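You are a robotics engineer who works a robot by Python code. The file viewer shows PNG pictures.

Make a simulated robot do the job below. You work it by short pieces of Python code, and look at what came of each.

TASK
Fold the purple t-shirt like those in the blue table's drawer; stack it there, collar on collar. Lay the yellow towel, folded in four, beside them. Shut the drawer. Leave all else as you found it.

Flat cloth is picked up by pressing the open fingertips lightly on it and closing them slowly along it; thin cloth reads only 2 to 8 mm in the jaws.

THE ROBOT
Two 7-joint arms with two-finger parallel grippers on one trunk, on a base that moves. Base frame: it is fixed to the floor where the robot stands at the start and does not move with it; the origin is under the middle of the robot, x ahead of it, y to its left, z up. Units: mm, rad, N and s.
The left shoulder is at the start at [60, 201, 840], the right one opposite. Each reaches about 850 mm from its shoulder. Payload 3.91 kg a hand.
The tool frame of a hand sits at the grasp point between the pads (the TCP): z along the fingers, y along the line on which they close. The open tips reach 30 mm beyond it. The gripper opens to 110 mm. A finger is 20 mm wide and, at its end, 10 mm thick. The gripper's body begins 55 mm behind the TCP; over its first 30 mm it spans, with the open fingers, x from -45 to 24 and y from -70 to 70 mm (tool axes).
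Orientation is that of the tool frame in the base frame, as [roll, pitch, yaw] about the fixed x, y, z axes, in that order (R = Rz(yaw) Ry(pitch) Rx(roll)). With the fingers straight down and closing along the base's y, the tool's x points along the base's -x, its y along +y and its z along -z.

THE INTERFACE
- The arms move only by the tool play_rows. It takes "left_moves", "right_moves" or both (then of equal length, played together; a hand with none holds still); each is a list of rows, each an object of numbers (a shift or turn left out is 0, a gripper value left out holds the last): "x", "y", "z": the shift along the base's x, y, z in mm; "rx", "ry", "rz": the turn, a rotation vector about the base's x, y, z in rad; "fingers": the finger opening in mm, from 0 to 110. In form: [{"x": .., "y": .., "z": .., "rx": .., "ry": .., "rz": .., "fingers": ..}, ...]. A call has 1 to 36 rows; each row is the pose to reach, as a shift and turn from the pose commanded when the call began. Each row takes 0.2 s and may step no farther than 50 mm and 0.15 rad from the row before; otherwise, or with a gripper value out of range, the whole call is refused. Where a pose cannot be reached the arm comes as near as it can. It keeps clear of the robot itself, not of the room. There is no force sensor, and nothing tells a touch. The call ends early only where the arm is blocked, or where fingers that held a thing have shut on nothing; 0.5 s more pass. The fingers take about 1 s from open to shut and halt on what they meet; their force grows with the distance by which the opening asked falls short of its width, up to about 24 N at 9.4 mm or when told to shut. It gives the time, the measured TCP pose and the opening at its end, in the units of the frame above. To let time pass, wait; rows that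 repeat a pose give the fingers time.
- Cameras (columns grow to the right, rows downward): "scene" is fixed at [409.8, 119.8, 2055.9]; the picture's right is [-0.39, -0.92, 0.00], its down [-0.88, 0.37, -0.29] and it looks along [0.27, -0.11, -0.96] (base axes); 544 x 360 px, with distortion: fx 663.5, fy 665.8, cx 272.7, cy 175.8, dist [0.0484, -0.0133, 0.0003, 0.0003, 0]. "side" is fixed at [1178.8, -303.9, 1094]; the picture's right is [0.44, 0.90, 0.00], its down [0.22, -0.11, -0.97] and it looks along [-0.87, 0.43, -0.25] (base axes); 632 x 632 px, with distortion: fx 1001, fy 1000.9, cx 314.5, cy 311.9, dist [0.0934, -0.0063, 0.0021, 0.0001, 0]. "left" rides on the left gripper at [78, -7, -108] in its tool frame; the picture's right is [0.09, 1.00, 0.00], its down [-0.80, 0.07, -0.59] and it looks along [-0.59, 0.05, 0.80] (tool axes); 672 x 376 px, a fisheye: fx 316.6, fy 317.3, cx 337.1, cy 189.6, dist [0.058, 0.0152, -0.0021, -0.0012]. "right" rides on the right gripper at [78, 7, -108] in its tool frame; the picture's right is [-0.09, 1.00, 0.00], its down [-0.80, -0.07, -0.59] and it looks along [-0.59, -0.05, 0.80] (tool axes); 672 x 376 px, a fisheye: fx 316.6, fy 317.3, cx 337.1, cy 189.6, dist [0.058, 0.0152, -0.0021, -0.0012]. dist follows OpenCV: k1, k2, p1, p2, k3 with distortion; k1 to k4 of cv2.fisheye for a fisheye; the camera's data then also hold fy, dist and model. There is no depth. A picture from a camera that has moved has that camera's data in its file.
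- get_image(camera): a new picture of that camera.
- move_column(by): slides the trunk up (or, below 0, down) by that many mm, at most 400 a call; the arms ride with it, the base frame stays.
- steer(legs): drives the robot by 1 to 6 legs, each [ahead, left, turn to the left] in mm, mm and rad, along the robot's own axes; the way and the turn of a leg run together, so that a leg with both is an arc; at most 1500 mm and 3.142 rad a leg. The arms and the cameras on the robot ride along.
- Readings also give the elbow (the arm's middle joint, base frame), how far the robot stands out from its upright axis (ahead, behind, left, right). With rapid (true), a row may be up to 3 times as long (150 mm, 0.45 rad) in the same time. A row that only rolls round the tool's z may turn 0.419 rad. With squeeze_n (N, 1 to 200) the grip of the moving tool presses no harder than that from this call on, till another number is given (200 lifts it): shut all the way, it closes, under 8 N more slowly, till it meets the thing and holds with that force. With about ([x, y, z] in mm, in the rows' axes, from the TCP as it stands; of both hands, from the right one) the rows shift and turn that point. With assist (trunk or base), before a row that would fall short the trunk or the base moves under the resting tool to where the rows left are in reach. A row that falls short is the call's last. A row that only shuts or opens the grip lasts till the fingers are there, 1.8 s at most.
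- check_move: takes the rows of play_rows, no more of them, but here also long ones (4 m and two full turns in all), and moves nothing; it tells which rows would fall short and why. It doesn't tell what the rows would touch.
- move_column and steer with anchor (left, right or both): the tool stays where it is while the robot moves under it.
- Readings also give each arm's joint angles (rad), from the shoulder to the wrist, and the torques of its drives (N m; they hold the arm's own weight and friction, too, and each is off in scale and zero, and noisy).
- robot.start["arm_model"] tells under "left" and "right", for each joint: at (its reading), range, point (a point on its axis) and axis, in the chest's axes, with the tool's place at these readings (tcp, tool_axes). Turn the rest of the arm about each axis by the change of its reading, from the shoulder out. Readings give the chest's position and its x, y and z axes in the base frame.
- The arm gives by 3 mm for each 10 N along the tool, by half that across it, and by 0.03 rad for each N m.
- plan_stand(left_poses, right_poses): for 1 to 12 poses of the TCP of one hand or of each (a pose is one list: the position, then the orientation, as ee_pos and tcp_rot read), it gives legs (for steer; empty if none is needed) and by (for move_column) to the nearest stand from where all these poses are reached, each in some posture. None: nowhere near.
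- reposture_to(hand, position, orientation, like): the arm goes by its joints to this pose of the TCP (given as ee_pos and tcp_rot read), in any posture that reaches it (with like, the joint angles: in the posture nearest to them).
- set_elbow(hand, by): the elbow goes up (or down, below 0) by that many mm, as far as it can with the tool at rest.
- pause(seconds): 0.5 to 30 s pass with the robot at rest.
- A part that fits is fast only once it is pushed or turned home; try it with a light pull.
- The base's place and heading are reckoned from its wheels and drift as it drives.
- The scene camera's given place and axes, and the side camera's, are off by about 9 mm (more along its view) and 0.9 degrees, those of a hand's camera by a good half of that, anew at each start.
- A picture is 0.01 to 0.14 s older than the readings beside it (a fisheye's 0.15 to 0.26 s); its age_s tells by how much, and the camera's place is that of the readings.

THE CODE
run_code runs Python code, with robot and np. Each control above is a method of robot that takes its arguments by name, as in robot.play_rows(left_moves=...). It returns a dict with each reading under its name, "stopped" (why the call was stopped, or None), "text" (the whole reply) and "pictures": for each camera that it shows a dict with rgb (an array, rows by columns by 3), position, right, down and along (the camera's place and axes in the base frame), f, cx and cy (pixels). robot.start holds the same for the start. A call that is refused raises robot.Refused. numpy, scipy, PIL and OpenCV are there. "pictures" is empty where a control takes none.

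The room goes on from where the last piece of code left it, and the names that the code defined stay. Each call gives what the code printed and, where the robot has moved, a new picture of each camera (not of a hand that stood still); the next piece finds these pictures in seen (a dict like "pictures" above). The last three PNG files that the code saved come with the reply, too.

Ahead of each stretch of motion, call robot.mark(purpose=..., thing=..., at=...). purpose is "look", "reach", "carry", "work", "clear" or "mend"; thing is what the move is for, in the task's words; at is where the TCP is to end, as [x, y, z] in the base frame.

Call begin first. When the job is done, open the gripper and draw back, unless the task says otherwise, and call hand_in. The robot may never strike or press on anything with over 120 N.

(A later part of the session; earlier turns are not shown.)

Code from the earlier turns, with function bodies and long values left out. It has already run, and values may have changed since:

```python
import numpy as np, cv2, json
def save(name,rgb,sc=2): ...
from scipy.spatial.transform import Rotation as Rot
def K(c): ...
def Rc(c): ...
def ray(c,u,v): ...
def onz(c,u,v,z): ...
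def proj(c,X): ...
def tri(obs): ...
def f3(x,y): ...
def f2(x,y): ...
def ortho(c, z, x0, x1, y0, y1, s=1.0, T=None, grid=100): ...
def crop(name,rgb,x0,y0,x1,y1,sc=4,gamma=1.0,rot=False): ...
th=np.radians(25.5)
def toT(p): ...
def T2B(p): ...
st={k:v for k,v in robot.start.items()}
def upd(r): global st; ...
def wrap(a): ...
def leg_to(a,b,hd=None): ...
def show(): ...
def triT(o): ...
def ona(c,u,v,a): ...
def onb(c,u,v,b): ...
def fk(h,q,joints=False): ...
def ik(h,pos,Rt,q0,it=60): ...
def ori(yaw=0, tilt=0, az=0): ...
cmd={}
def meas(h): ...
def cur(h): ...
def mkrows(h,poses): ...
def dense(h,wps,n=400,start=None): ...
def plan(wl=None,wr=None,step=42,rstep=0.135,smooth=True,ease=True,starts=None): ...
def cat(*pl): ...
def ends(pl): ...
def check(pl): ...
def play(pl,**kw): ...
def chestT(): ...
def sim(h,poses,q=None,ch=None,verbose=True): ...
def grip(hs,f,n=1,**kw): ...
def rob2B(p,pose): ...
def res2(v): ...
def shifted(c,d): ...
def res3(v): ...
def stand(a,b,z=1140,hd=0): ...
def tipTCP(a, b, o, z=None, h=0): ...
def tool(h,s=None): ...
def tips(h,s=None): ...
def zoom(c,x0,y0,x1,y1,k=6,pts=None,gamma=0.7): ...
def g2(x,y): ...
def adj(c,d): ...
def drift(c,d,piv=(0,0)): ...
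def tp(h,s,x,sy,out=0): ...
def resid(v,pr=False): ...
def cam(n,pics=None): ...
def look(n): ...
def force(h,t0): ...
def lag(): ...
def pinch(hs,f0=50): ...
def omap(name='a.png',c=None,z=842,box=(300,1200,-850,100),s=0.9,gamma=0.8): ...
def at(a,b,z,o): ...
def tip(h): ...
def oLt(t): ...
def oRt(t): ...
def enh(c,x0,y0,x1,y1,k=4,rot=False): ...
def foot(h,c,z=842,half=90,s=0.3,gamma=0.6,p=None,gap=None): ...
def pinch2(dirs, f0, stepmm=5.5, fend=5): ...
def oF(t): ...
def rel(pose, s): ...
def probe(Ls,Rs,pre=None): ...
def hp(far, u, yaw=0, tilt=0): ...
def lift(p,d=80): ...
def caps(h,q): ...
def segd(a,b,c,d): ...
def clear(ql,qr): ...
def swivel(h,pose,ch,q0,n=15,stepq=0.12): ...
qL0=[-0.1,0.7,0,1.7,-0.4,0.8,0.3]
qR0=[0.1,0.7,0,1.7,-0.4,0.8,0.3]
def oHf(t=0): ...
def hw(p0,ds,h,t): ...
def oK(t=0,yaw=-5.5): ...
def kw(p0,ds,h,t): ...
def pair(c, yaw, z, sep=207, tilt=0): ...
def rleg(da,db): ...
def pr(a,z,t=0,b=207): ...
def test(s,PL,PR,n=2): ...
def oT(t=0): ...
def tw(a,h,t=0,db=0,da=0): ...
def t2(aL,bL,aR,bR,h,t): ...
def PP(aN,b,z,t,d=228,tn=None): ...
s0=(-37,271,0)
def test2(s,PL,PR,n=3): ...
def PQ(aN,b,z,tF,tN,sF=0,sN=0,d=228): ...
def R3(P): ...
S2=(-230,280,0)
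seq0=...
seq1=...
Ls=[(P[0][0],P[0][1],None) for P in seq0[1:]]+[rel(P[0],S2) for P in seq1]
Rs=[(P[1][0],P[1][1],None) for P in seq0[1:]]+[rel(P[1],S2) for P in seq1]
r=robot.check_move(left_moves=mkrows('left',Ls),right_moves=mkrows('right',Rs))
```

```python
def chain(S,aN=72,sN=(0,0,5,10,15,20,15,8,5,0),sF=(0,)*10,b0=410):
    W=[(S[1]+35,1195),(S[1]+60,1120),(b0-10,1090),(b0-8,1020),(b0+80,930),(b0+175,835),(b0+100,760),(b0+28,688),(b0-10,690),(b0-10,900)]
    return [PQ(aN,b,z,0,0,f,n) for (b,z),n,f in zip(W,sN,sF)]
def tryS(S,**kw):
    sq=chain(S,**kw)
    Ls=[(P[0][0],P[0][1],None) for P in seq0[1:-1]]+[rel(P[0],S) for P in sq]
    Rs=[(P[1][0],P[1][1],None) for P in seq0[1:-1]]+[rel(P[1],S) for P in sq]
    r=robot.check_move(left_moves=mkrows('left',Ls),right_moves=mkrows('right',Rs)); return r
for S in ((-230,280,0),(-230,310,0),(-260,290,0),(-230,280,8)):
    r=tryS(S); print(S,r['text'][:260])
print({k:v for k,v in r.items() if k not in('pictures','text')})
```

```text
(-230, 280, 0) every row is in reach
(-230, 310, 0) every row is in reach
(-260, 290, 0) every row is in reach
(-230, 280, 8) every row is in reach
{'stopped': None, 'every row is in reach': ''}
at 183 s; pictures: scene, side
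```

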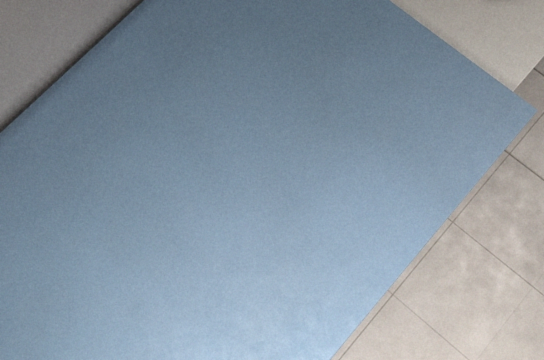

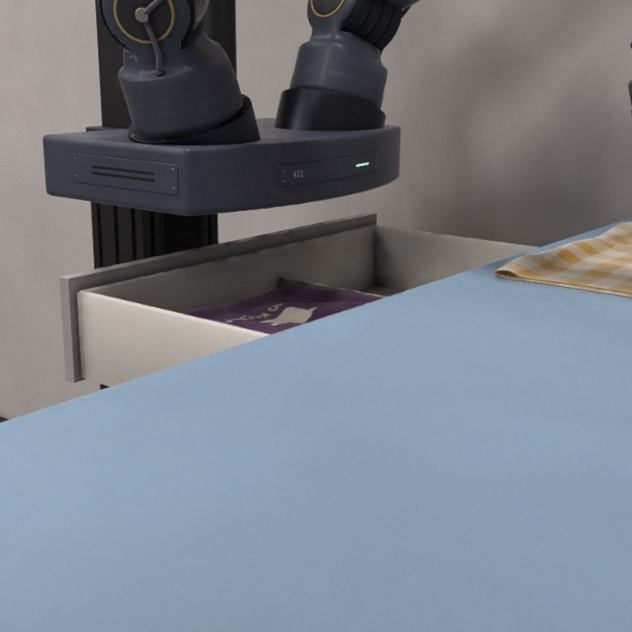

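```python
o18=ori(0,18,0)
oM=ori(50,16,0); oM2=ori(35,16,0)
wl=[(at(655,420,935,oM),oM,48),(at(660,210,872,o18),o18,48)]
wr=[(at(500,207,925,oM2),oM2,48),(at(433,208,872,o18),o18,48)]
pl=plan(wl,wr); rc=check(pl)
ch=stand(-37,271,1140,0)
ql=np.array(st['left_joint angles'] if 'left_joint angles' in st else [-0.112, 1.009, -0.347, 1.065, -0.058, 0.819, 1.538]); qr=np.array(st['right_joint angles'] if 'right_joint angles' in st else [-0.532, 1.23, -0.695, 0.981, 0.323, 0.894, -1.504])
def follow(pl,ch,ql,qr,pr=True):
    out=[]
    for (pL,oL,_),(pR,oR,_) in zip(pl['left'],pl['right']):
        ql,e1,_=ik('left',ch[1].T@(pL-ch[0]),ch[1].T@oL.as_matrix(),ql,100); qr,e2,_=ik('right',ch[1].T@(pR-ch[0]),ch[1].T@oR.as_matrix(),qr,100)
        out.append((clear(ql,qr),round(e1+e2),round((ch[1]@fk('left',ql,True)[2][3]+ch[0])[1])))
    if pr: print(out)
    return ql,qr
follow(pl,ch,ql,qr)
print([k for k in st])
```

```text
15 rows: every row is in reach
[((137, 'el', 'el'), 0, 505), ((130, 'el', 'el'), 0, 504), ((123, 'el', 'el'), 0, 500), ((117, 'el', 'el'), 0, 495), ((110, 'el', 'el'), 0, 489), ((104, 'el', 'el'), 0, 483), ((98, 'el', 'el'), 0, 475), ((92, 'el', 'el'), 0, 467), ((86, 'cam', 'bo'), 0, 456), ((77, 'cam', 'bo'), 0, 443), ((69, 'cam', 'bo'), 0, 426), ((53, 'el', 'fo'), 0, 407), ((33, 'el', 'fo'), 0, 386), ((12, 'el', 'fo'), 0, 363), ((0, 'el', 'fo'), 0, 351)]
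['stopped', 'text', 'time', 'left_ee_pos', 'left_tcp_rot', 'left_finger_gap', 'left_joint angles', 'left_joint torques', 'left_elbow', 'right_ee_pos', 'right_tcp_rot', 'right_finger_gap', 'right_joint angles', 'right_joint torques', 'right_elbow', 'trunk travel left (down, up)', 'robot x, y, heading', 'stands out', 'chest position', 'chest axes', 'pictures', 'arm_model', "right joints allow a turn about the tool's z of", "left joints allow a turn about the tool's z of"]
at 183 s; pictures: scene, side
```

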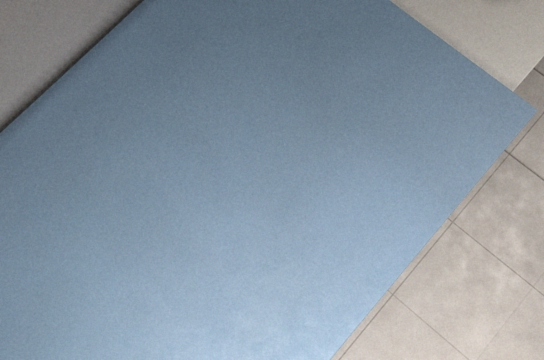

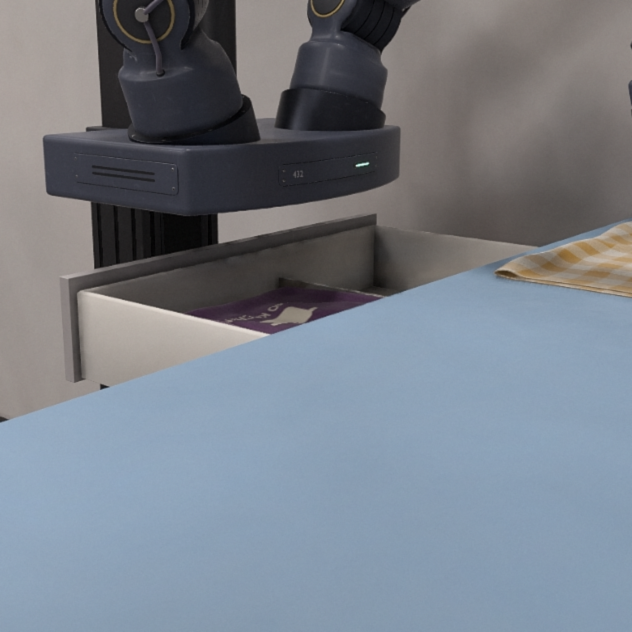

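```python
oN=Rot.from_rotvec([np.radians(3),0,0])*ori(0,18,0); oF=ori(0,18,0)
wl=[(at(655,420,935,oM),oM,48),(at(660,210,868,oF),oF,48)]
wr=[(at(500,207,925,oM2),oM2,48),(at(433,208,868,oN),oN,48)]
pl=plan(wl,wr); rc=check(pl)
if 'every row' in rc['text']:
    robot.mark(purpose='reach',thing='yellow towel',at=list(T2B(wl[-1][0])))
    play(pl); show(); lag(); print(tip('left'),tip('right'))
    cl=look('left'); cr=look('right')
    save('f.png',np.concatenate([foot('left',cl,z=843),foot('right',cr,z=843)],1),1)
```

```text
15 rows: every row is in reach
t 186.9 base [-36.8 271.1] hd 0.003 chest z 1141.2 out [710.0, 290.0, 290.0, 300.0]
left [650.9 210.  896.6] z [ 0.31  0.   -0.95] y [-0.  1.  0.] gap 48.4 elb [ 329.  349. 1206.] q [-0.424, 1.517, -0.119, 0.574, -0.405, 0.932, 0.597]
right [424.2 207.2 896.7] z [ 0.31  0.05 -0.95] y [-0.    1.    0.05] gap 47.8 elb [ 223.  210. 1374.] q [-0.812, 1.044, -0.642, 1.962, 1.047, 0.159, -0.585]
left cmd [650.7 210.  896.5] lag [0.2 0.  0.1] gap 48.4 tq [-7.12, -21.04, 1.4, -5.35, -0.11, -0.37, 0.06]
right cmd [423.7 206.5 896.5] lag [0.5 0.6 0.2] gap 47.8 tq [-3.9, -13.82, -1.42, -3.96, 0.04, -0.15, 0.03]
[660.2 210.1 868.1] [433.5 208.6 868.2]
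at 187 s; pictures: scene, right, left, side, f.png
```

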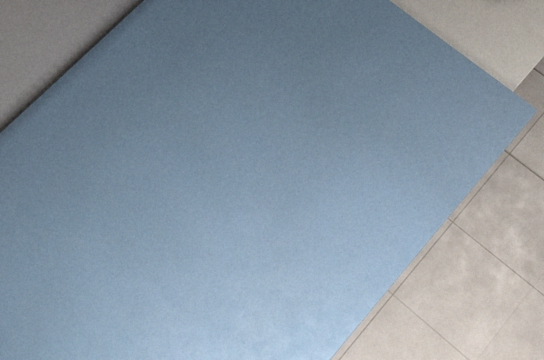

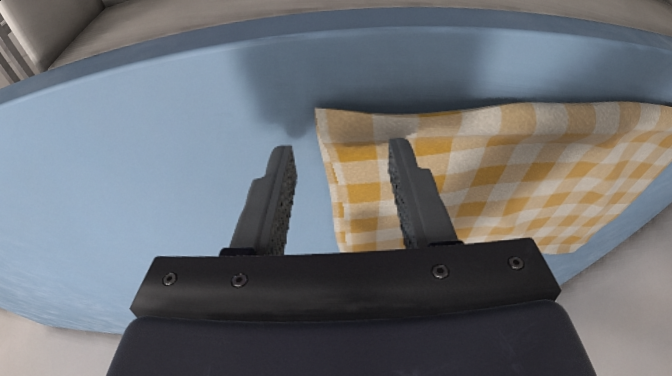

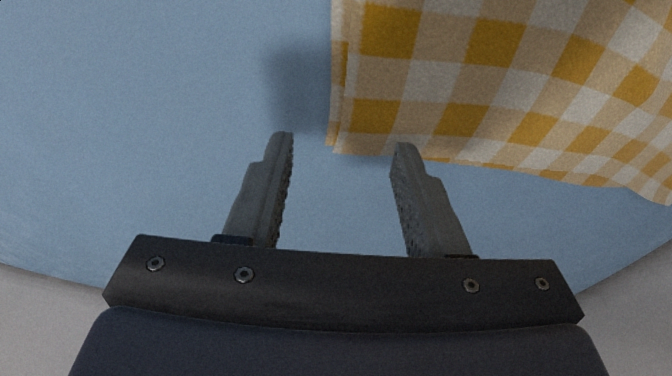

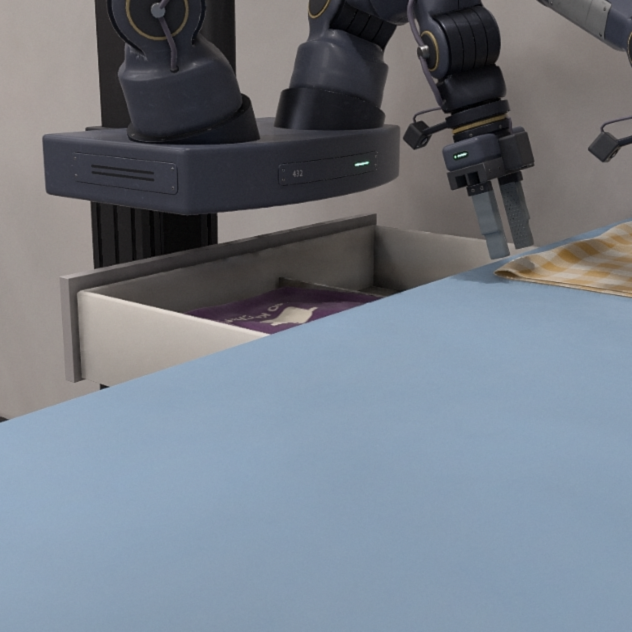

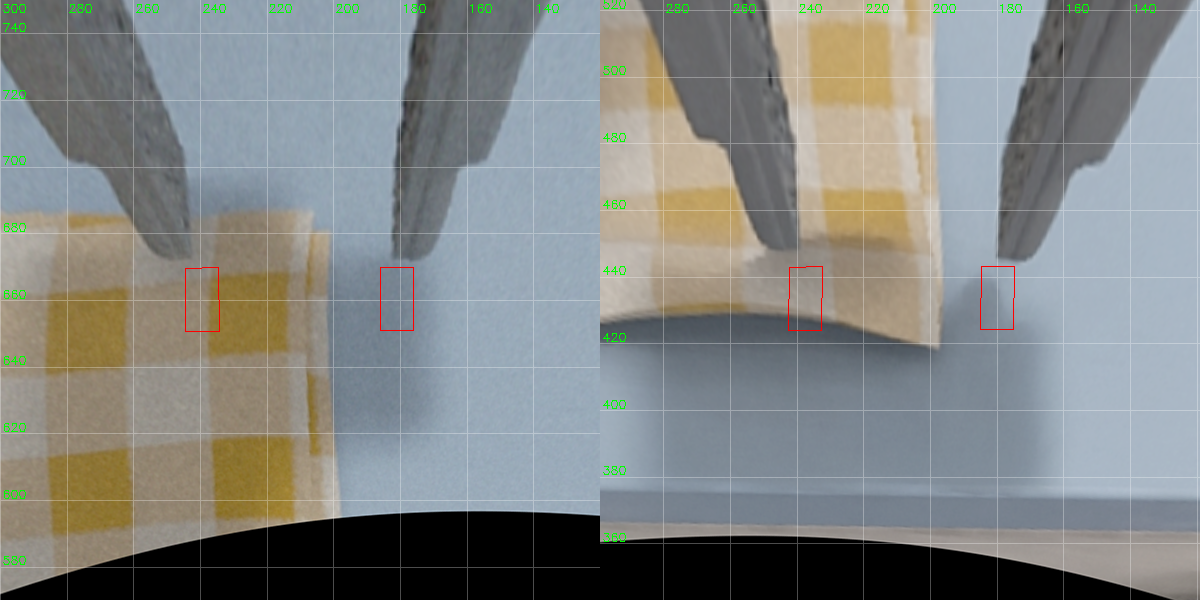

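```python
wl=[(at(666,213,850,oF),oF),(at(666,213,841,oF),oF)]
wr=[(at(442,210,850,oN),oN),(at(442,210,841.5,oN),oN)]
pl=plan(wl,wr,step=14); rc=check(pl)
if 'every row' in rc['text']:
    robot.mark(purpose='reach',thing='yellow towel',at=list(T2B(wl[-1][0])))
    play(pl); show(); lag(); print(tip('left'),tip('right'))
```

```text
4 rows: every row is in reach
t 188.0 base [-36.8 271.1] hd 0.003 chest z 1141.5 out [720.0, 290.0, 290.0, 300.0]
left [656.7 212.8 873.3] z [ 0.31  0.   -0.95] y [-0.  1.  0.] gap 48.4 elb [ 333.  347. 1181.] q [-0.4, 1.588, -0.12, 0.496, -0.405, 0.93, 0.581]
right [433.2 209.  873.1] z [ 0.31  0.04 -0.95] y [-0.    1.    0.04] gap 47.8 elb [ 246.  205. 1356.] q [-0.73, 1.094, -0.565, 1.909, 1.054, 0.099, -0.609]
left cmd [656.7 213.  869.5] lag [-0.  -0.2  3.8] gap 48.4 tq [-5.76, -16.0, 1.14, -3.65, 0.07, -0.17, 0.03]
right cmd [432.7 208.5 870. ] lag [0.4 0.5 3.1] gap 47.8 tq [-3.39, -11.04, -0.93, -2.63, 0.08, 0.23, 0.13]
[666.1 213.  844.8] [442.5 210.2 844.6]
at 188 s; pictures: scene, right, left, side
```

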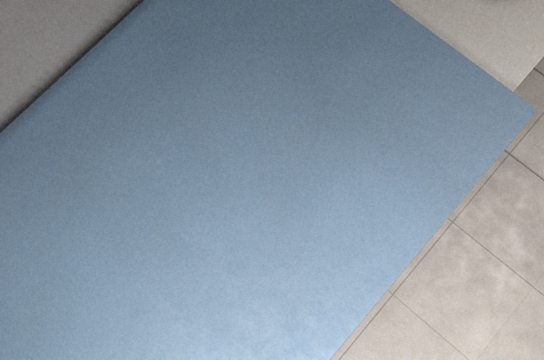

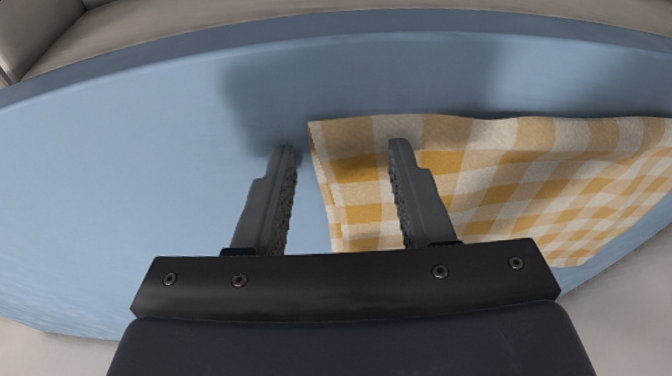

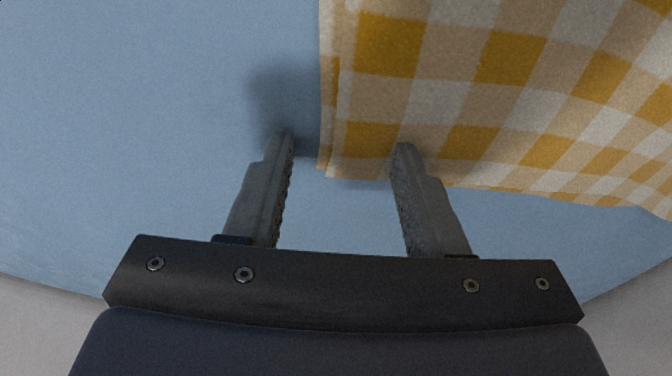

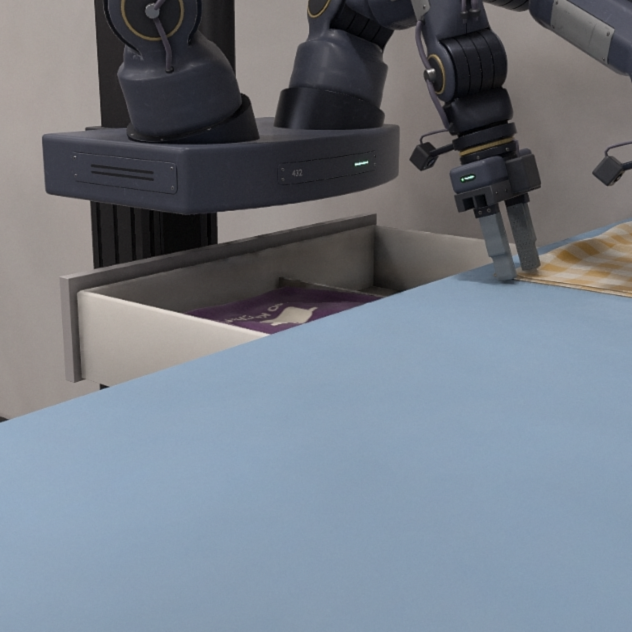

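```python
robot.mark(purpose='reach',thing='yellow towel',at=list(T2B(cur('left')[0]+np.array([0,21,0]))))
pinch2({'left':(0,1,0),'right':(0,1,0)},{'left':48,'right':48},fend=7)
show(); lag(); print(tip('left'),tip('right'))
cl=look('left'); cr=look('right')
save('z.png',np.concatenate([zoom(cl,260,90,420,250,k=4),zoom(cr,260,90,420,250,k=4)],1),1)
```

```text
t 190.6 base [-36.8 271.1] hd 0.003 chest z 1141.2 out [720.0, 290.0, 290.0, 300.0]
left [657.3 232.  873.5] z [ 0.31 -0.01 -0.95] y [ 0.    1.   -0.01] gap 6.4 elb [ 336.  361. 1196.] q [-0.372, 1.532, -0.117, 0.592, -0.403, 0.871, 0.557]
right [433.7 228.2 873.2] z [ 0.31  0.05 -0.95] y [-0.    1.    0.05] gap 8.1 elb [ 236.  227. 1351.] q [-0.799, 1.134, -0.602, 1.883, 1.066, 0.14, -0.546]
left cmd [656.7 233.5 869.5] lag [ 0.6 -1.5  4. ] gap 6.4 tq [-4.33, -16.78, 0.96, -3.33, -0.21, 0.09, 0.01]
right cmd [432.7 229.  870. ] lag [ 1.  -0.8  3.2] gap 8.1 tq [-3.88, -12.21, -0.22, -2.29, 0.1, 0.25, -0.03]
[666.7 231.7 845. ] [443.1 229.7 844.7]
at 191 s; pictures: scene, right, left, side, z.png
```

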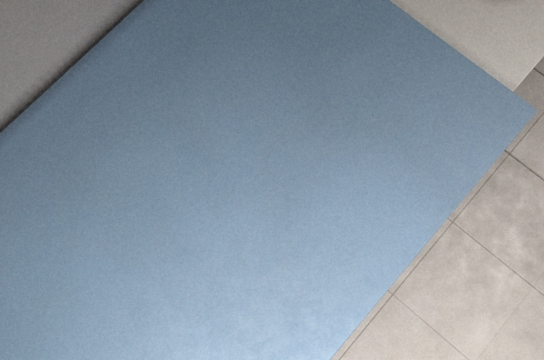

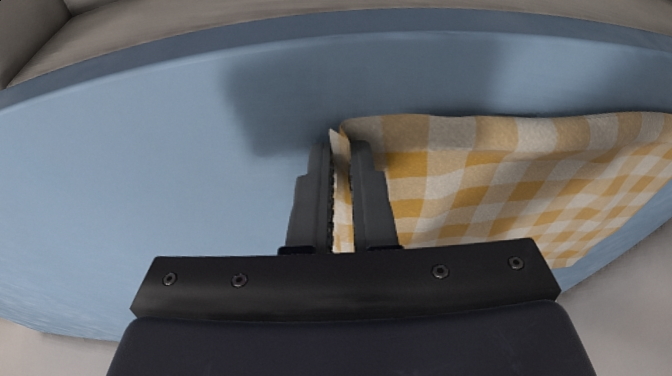

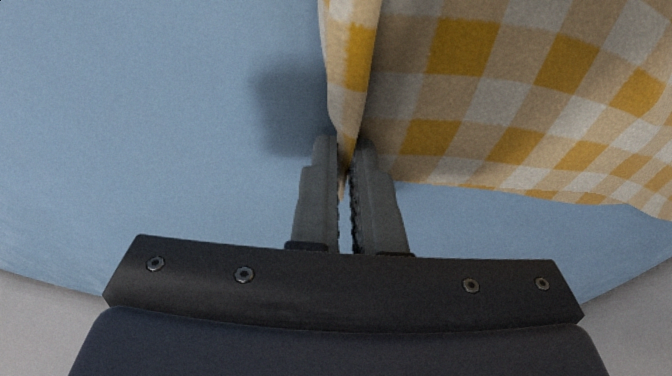

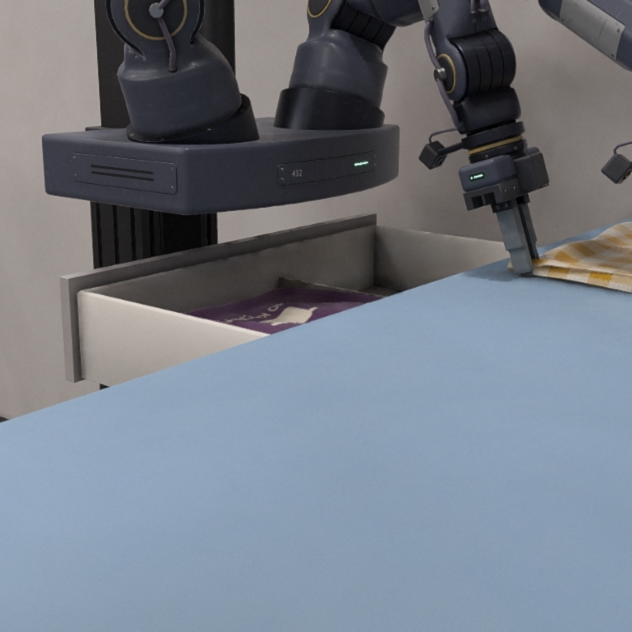

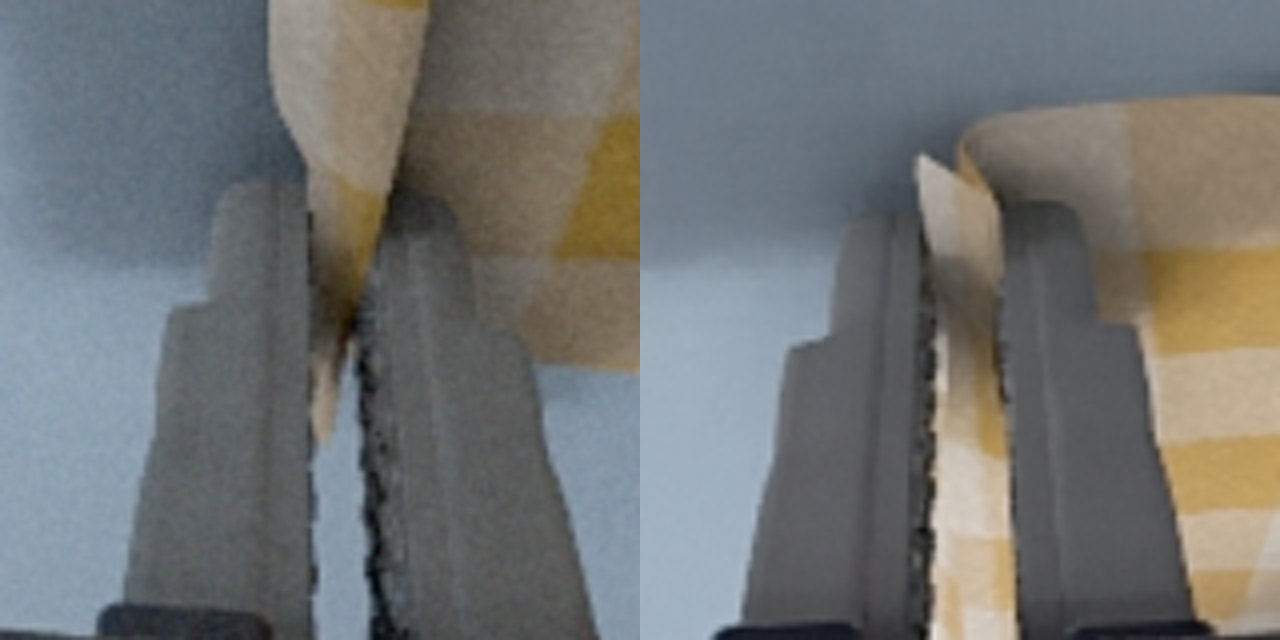

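```python
def PQ2(aN,b,z,t,sN=0,sF=0,d=224,db=0,dz=0):
    oF_=Rot.from_rotvec([np.radians(sF),0,0])*ori(0,t,0); oN_=Rot.from_rotvec([np.radians(sN),0,0])*ori(0,t,0)
    return (at(aN+d,b+db,z+dz,oF_),oF_),(at(aN,b,z,oN_),oN_)
def planP(Ps,f=None,**kw):
    return plan([(P[0][0],P[0][1],f) for P in Ps],[(P[1][0],P[1][1],f) for P in Ps],**kw)
P1=[PQ2(442,238,870,18,3,db=2),PQ2(428,280,965,16,3,db=1)]
pl=planP(P1,step=36)
pl2=planP([PQ2(365,305,1095,11,3),PQ2(265,312,1195,2,2)],starts=ends(pl),step=40)
rc=check(cat(pl,pl2))
if 'every row' in rc['text']:
    robot.mark(purpose='carry',thing='yellow towel',at=list(T2B(ends(pl2)['left'][0])))
    play(pl); show(); lag()
```

```text
14 rows: every row is in reach
t 192.8 base [-36.8 271.1] hd 0.003 chest z 1141.3 out [710.0, 290.0, 290.0, 290.0]
left [643.5 281.4 994.3] z [ 0.27 -0.   -0.96] y [-0.  1. -0.] gap 4.9 elb [ 315.  404. 1293.] q [-0.379, 1.211, -0.103, 0.817, -0.384, 0.991, 0.492]
right [419.7 278.6 993.6] z [ 0.28  0.05 -0.96] y [0.   1.   0.05] gap 6.1 elb [ 115.  285. 1384.] q [-1.255, 1.098, -1.031, 1.838, 0.866, 0.627, -0.145]
left cmd [643.7 281.  993.8] lag [-0.2  0.4  0.5] gap 4.9 tq [-6.98, -19.02, 2.1, -5.86, -0.05, -0.27, 0.02]
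right cmd [419.7 278.5 993.8] lag [ 0.   0.1 -0.2] gap 6.1 tq [-3.19, -13.31, -3.14, -6.26, 0.08, -0.18, 0.0]
at 193 s; pictures: scene, right, left, side
```

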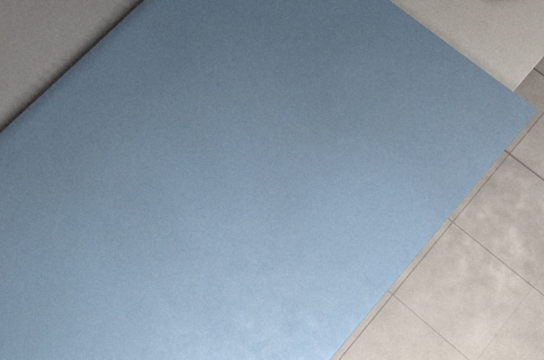

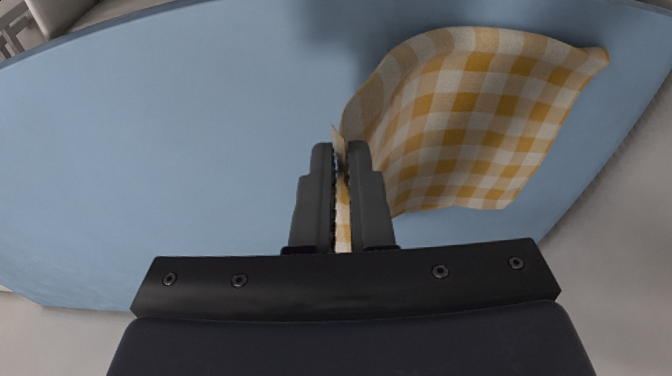

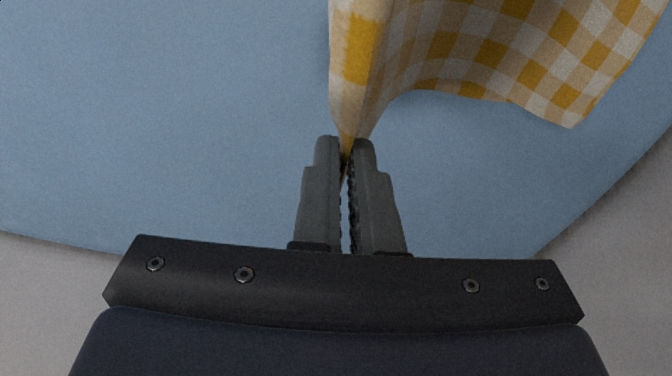

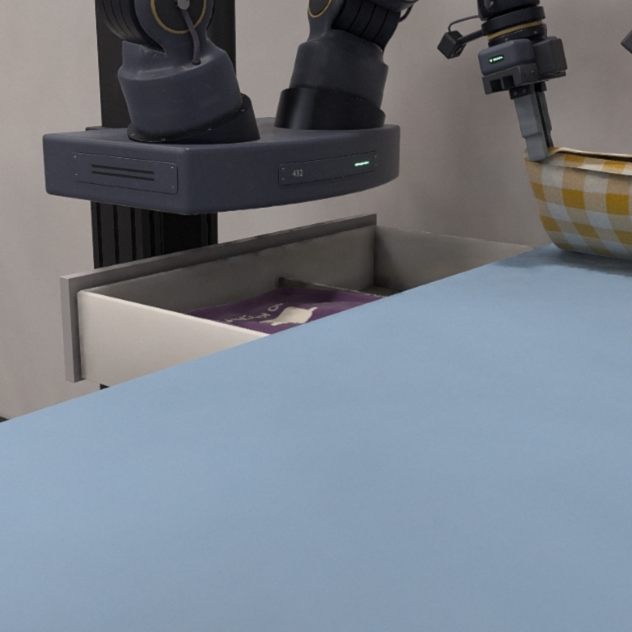

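```python
pl2=planP([PQ2(365,305,1095,11,3),PQ2(265,312,1195,2,2)],step=38)
rc=check(pl2)
if 'every row' in rc['text']:
    play(pl2); show(); lag()
```

```text
9 rows: every row is in reach
t 196.2 base [-36.8 271.1] hd 0.003 chest z 1141.1 out [570.0, 290.0, 300.0, 290.0]
left [ 487.6  312.  1224.9] z [ 0.03  0.   -1.  ] y [0. 1. 0.] gap 4.9 elb [ 207.  465. 1424.] q [-0.51, 0.681, -0.014, 1.04, -0.316, 1.564, 0.515]
right [ 265.3  311.1 1225. ] z [ 0.04  0.04 -1.  ] y [-0.    1.    0.04] gap 4.9 elb [   7.  121. 1475.] q [-1.67, 0.506, -1.014, 1.662, 0.161, 1.375, 0.63]
left cmd [ 488.  312. 1225.] lag [-0.3 -0.  -0.1] gap 4.9 tq [-4.99, -13.49, 2.59, -5.65, -0.07, -0.27, 0.12]
right cmd [ 264.  311. 1225.] lag [1.3 0.1 0. ] gap 4.9 tq [-2.11, -6.52, -0.75, -9.25, 0.09, 0.06, 0.01]
at 196 s; pictures: scene, right, left, side
```

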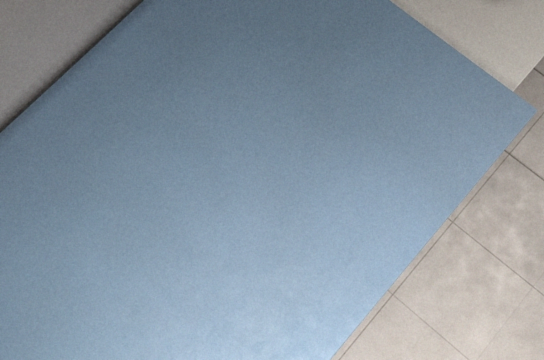

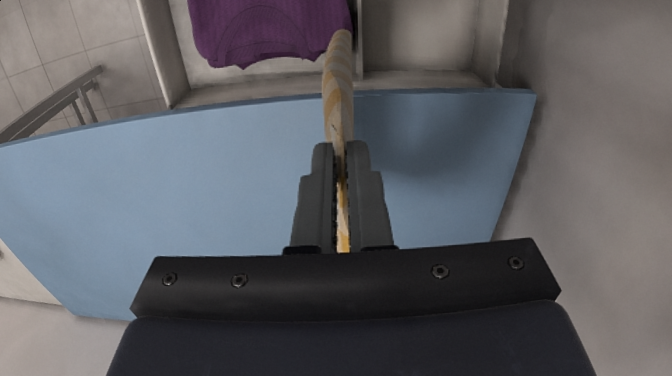

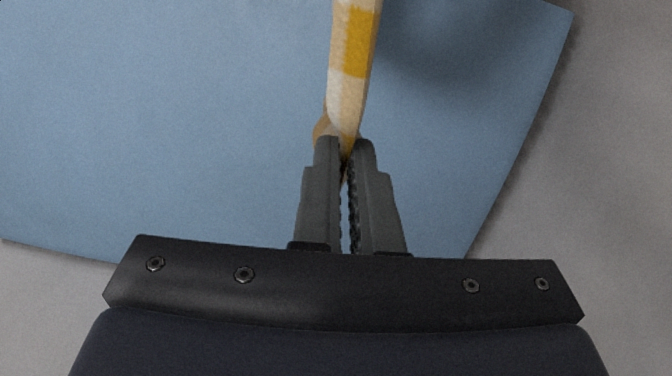

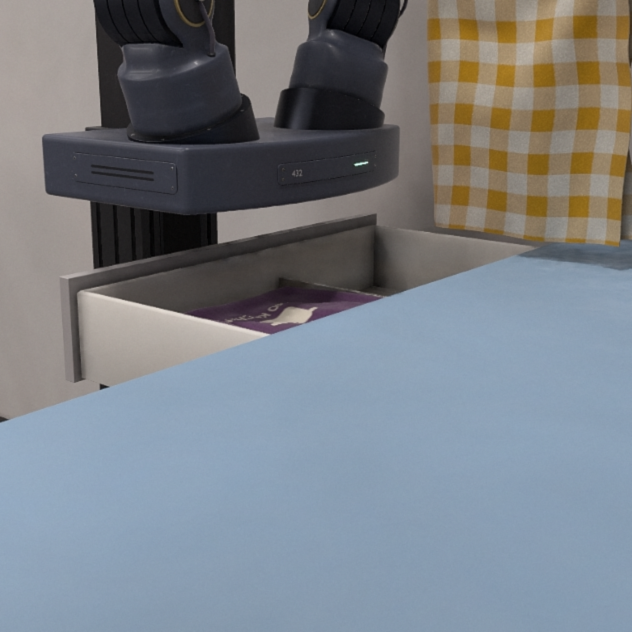

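```python
cs=look('side'); cr=look('right'); cl=look('left')
save('z.png',zoom(cs,410,180,632,270,k=5),1)
save('z2.png',zoom(cr,280,0,560,160,k=4),1)
for uv in ((436,226),(618,245),(530,240)):
    for b in (312,330): print(uv,b,np.round(onb(cs,*uv,b),1))
print(triT([(cs,436,226),(cr,343,31)]))
```

```text
(436, 226) 312 [277.8 312.  863.9]
(436, 226) 330 [267. 330. 860.]
(618, 245) 312 [515.9 312.  871.3]
(618, 245) 330 [509.  330.  867.6]
(530, 240) 312 [408.7 312.  862.9]
(530, 240) 330 [400.1 330.  859.1]
(array([266.4, 332.8, 859.7]), [1.0, 1.0])
at 197 s; pictures: z.png, z2.png
```

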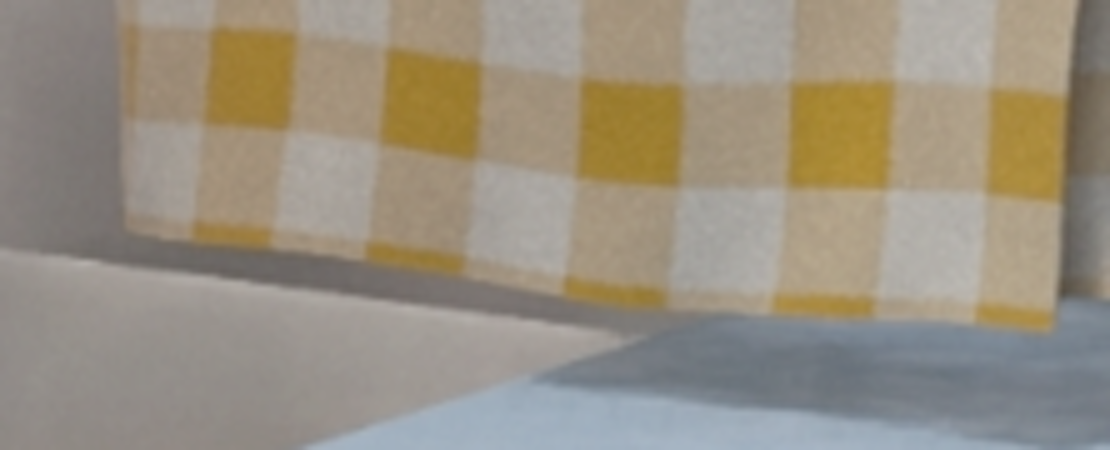

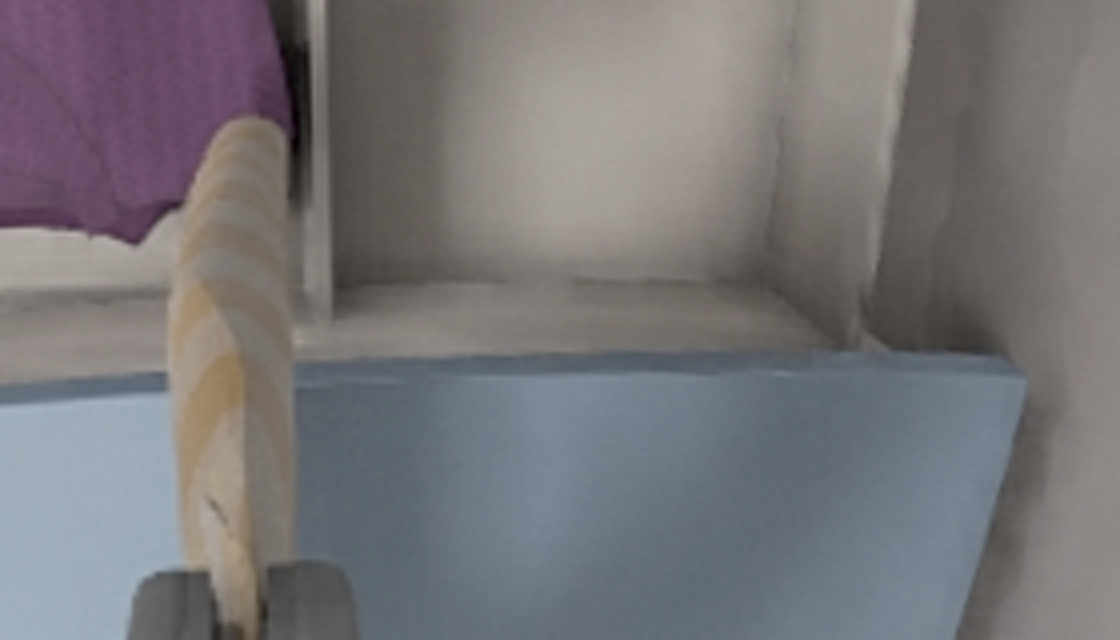

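```python
robot.mark(purpose='carry',thing='yellow towel',at=list(T2B([309,326,1225])))
r=upd(robot.steer(legs=[leg_to(-217,285)])); cmd.clear(); show(); print(tip('left'),tip('right'))
cs=look('side'); cr=look('right'); cl=look('left')
save('z.png',zoom(cs,230,0,560,260,k=3),1)
```

```text
t 199.4 base [-217.7  282.3] hd 0.01 chest z 1141.1 out [570.0, 290.0, 300.0, 290.0]
left [ 307.5  324.9 1225.1] z [ 0.03 -0.   -1.  ] y [ 0.  1. -0.] gap 4.9 elb [  27.  478. 1424.] q [-0.51, 0.679, -0.014, 1.04, -0.316, 1.562, 0.515]
right [  84.9  323.6 1225.3] z [ 0.04  0.04 -1.  ] y [-0.    1.    0.04] gap 4.9 elb [-174.  133. 1475.] q [-1.672, 0.504, -1.014, 1.662, 0.159, 1.374, 0.632]
[ 308.6  324.8 1195.1] [  86.   324.7 1195.3]
at 200 s; pictures: scene, right, left, side, z.png
```

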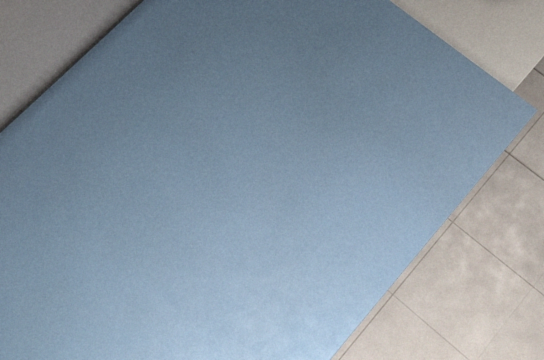

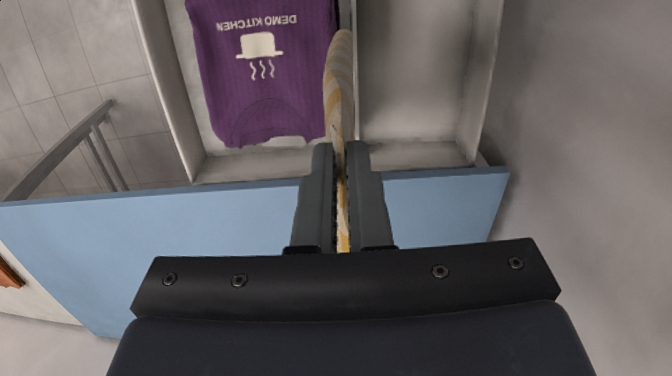

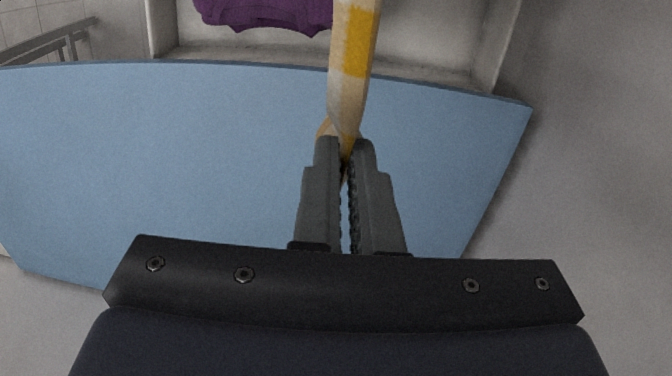

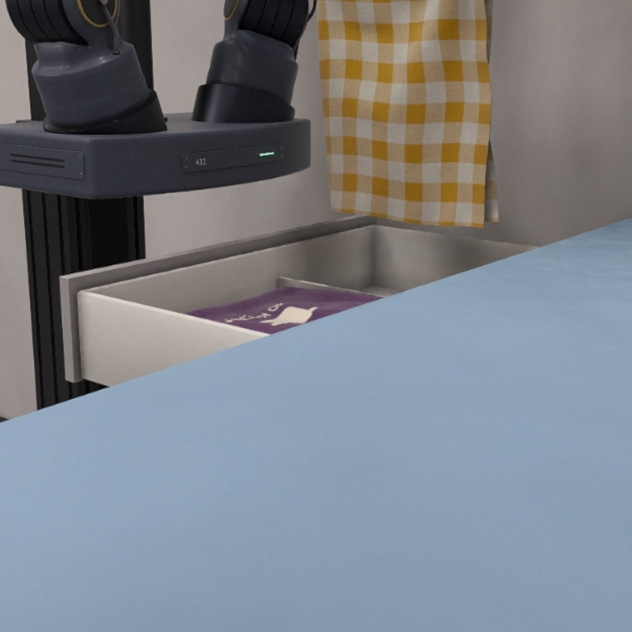

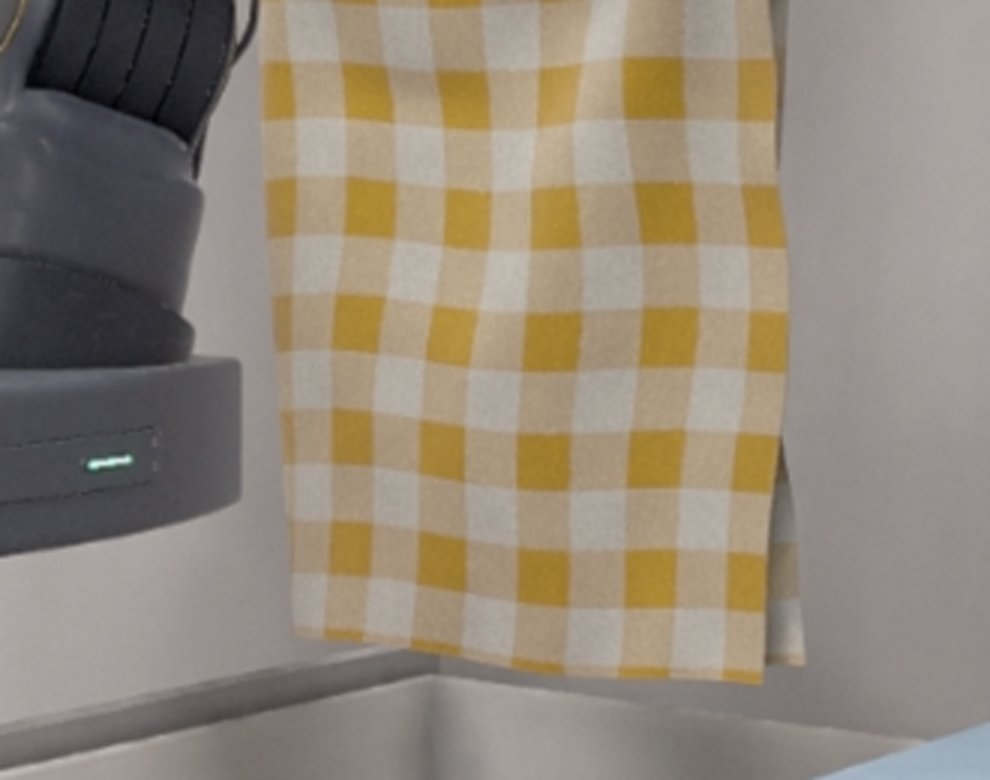

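```python
for uv in ((328.5,211),(484.5,227.5),(498.5,221.5)):
    print(uv,[tuple(np.round(toT(onz(cs,*uv,z)),0)) for z in (858,864,870)])
print(triT([(cs,328.5,211),(cr,343,31)]))
omap('a.png',cr,z=679,box=(-80,460,20,720),s=0.8,gamma=0.6)
omap('b.png',cr,z=782,box=(-80,460,20,720),s=0.8,gamma=0.6)
save('z.png',zoom(cl,290,90,400,190,k=6),1)
```

```text
(328.5, 211) [(np.float64(85.0), np.float64(338.0), np.float64(858.0)), (np.float64(107.0), np.float64(309.0), np.float64(864.0)), (np.float64(128.0), np.float64(281.0), np.float64(870.0))]
(484.5, 227.5) [(np.float64(315.0), np.float64(373.0), np.float64(858.0)), (np.float64(330.0), np.float64(344.0), np.float64(864.0)), (np.float64(346.0), np.float64(315.0), np.float64(870.0))]
(498.5, 221.5) [(np.float64(307.0), np.float64(425.0), np.float64(858.0)), (np.float64(323.0), np.float64(394.0), np.float64(864.0)), (np.float64(339.0), np.float64(364.0), np.float64(870.0))]
(array([ 85.2, 343.5, 857.8]), [3.4, 3.4])
at 200 s; pictures: a.png, b.png, z.png
```

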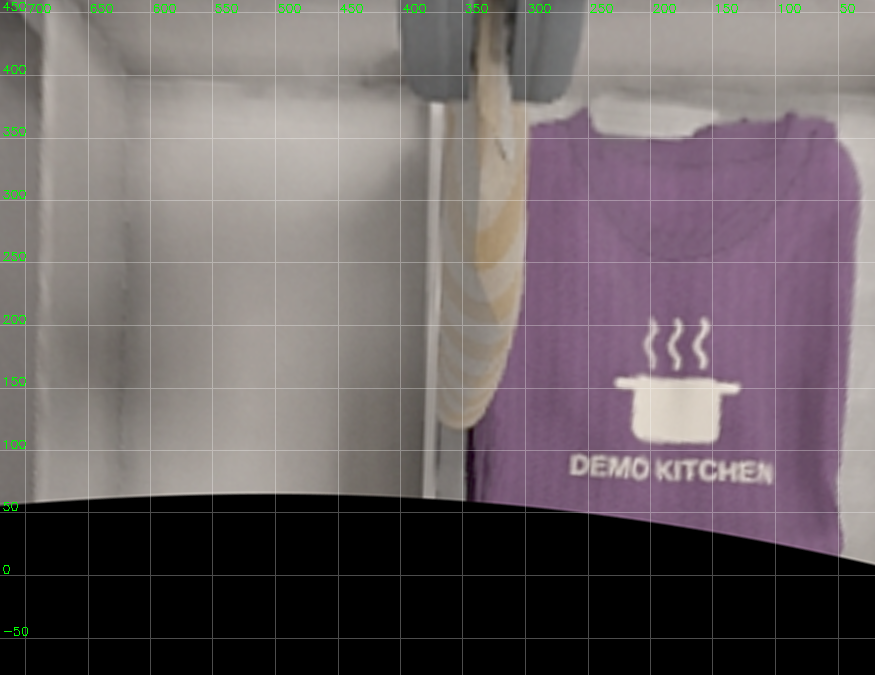

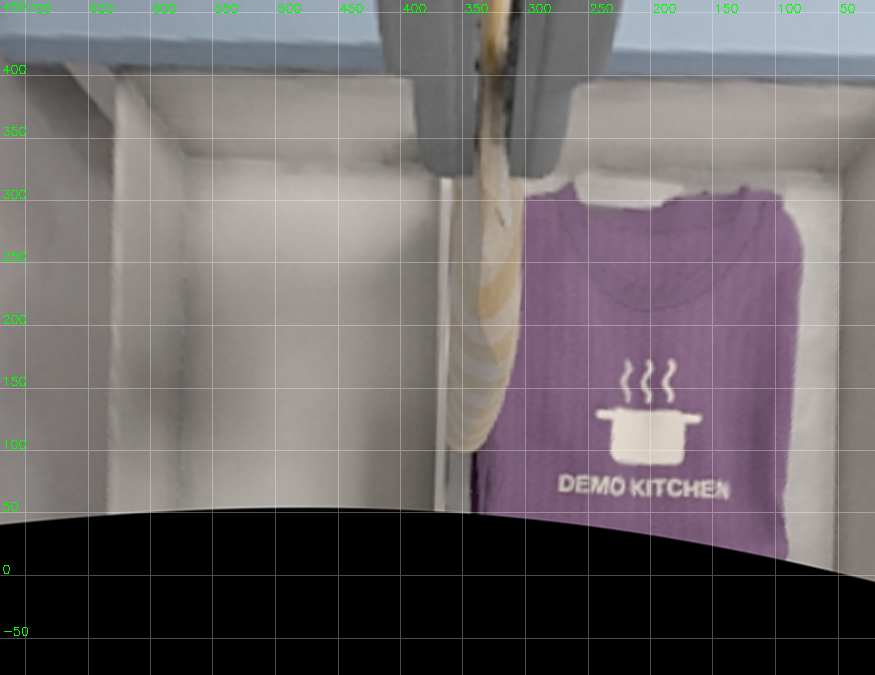

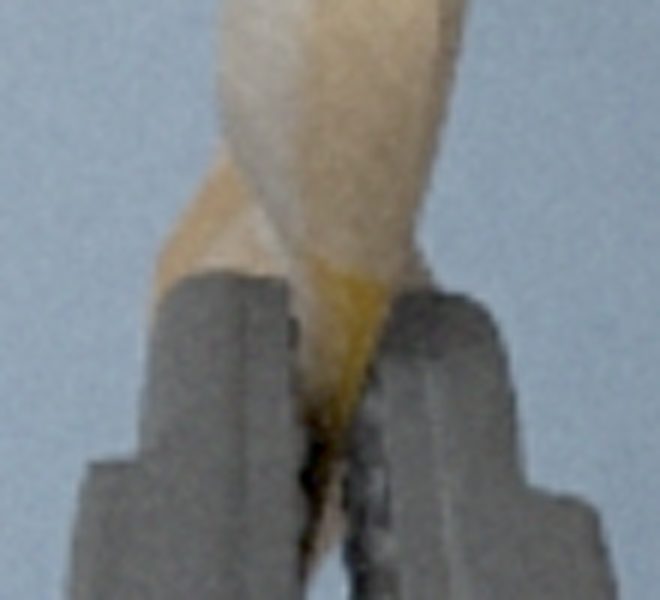

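```python
aN=86
def mk(W,d=223): return [PQ2(aN,b,z,0,s,d=d) for b,z,s in W]
Wd=[(362,1130,0),(388,1080,0),(390,1026,0),(425,1000,0),(470,965,0),(522,915,6),(578,853,14)]
Wb=[(510,775,12),(436,692,4),(400,690,2),(405,800,0)]
pl=planP(mk(Wd),step=34); pl2=planP(mk(Wb),starts=ends(pl),step=34)
rc=check(cat(pl,pl2))
c0=toT(st['chest position']); ch=stand(c0[0],c0[1],c0[2],st['robot x, y, heading'][2]-th)
print(c0)
_=follow(cat(pl,pl2),ch,np.array(st['left_joint angles']),np.array(st['right_joint angles']))
```

```text
26 rows: every row is in reach
[-216.11011818  282.78524859 1141.1       ]
[((15, 'fo', 'wr'), 0, 484), ((9, 'fo', 'wr'), 0, 493), ((9, 'fo', 'wr'), 0, 501), ((15, 'fo', 'wr'), 0, 509), ((28, 'fo', 'wr'), 0, 509), ((41, 'up', 'wr'), 0, 507), ((36, 'up', 'wr'), 0, 520), ((28, 'up', 'fo'), 0, 532), ((17, 'up', 'fo'), 0, 543), ((13, 'up', 'fo'), 0, 554), ((12, 'up', 'fo'), 0, 565), ((11, 'up', 'fo'), 0, 576), ((12, 'up', 'fo'), 0, 588), ((14, 'up', 'fo'), 0, 594), ((17, 'up', 'fo'), 0, 586), ((22, 'up', 'fo'), 0, 573), ((27, 'up', 'fo'), 0, 558), ((28, 'up', 'fo'), 0, 542), ((24, 'up', 'fo'), 0, 527), ((11, 'up', 'el'), 0, 511), ((0, 'up', 'el'), 0, 489), ((-1, 'up', 'el'), 0, 465), ((6, 'up', 'el'), 0, 465), ((11, 'up', 'fo'), 0, 470), ((13, 'up', 'fo'), 0, 475), ((15, 'up', 'fo'), 0, 478)]
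at 200 s; pictures: scene, side
```

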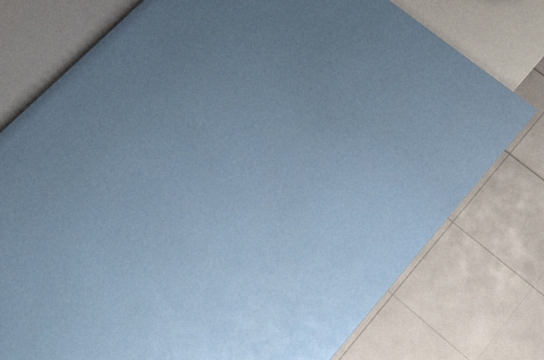

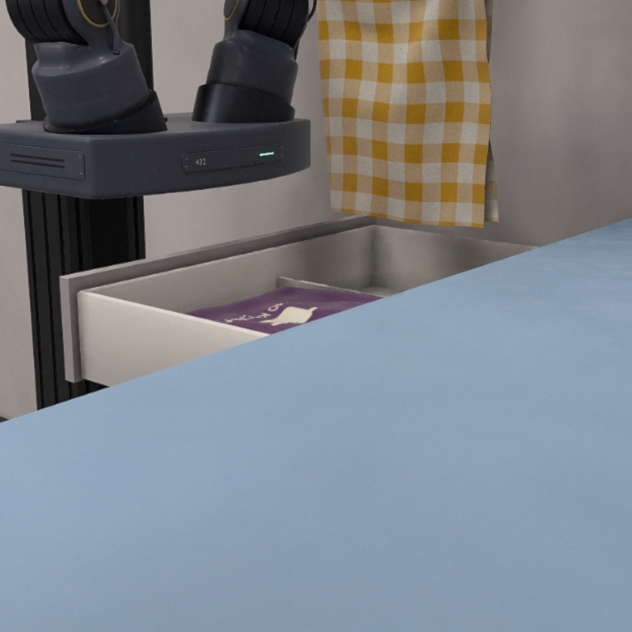

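```python
Wd1=[(372,1140,0),(391,1092,0),(392,1028,0),(425,1001,0),(470,966,0)]
pl=planP(mk(Wd1),step=26); rc=check(pl)
if 'every row' in rc['text']:
    robot.mark(purpose='work',thing='yellow towel',at=list(T2B([309,436,718])))
    play(pl); show(); lag()
    cs=look('side'); cr=look('right'); cl=look('left')
    omap('a.png',cr,z=681,box=(20,420,300,660),s=0.5,gamma=0.6)
    omap('b.png',cl,z=681,box=(220,420,300,660),s=0.5,gamma=0.6)
```

```text
13 rows: every row is in reach
t 203.7 base [-217.5  282.2] hd 0.01 chest z 1140.6 out [580.0, 290.0, 320.0, 290.0]
left [308.6 470.7 995.6] z [ 0.  0. -1.] y [0. 1. 0.] gap 4.9 elb [  66.  540. 1387.] q [-0.143, 0.735, -0.096, 1.532, -0.36, 0.932, 0.29]
right [ 86.3 470.3 995.5] z [ 0.  0. -1.] y [-0.  1.  0.] gap 4.9 elb [-120.  315. 1382.] q [-1.447, 1.124, -0.667, 1.573, 0.513, 0.949, 0.641]
left cmd [309. 470. 996.] lag [-0.4  0.7 -0.4] gap 4.9 tq [-5.29, -14.49, 2.78, -5.0, -0.01, -0.22, 0.07]
right cmd [ 86. 470. 996.] lag [ 0.3  0.3 -0.5] gap 4.9 tq [-2.73, -16.72, -1.91, -6.23, 0.11, 0.16, 0.05]
at 205 s; pictures: scene, right, left, side, a.png, b.png
```

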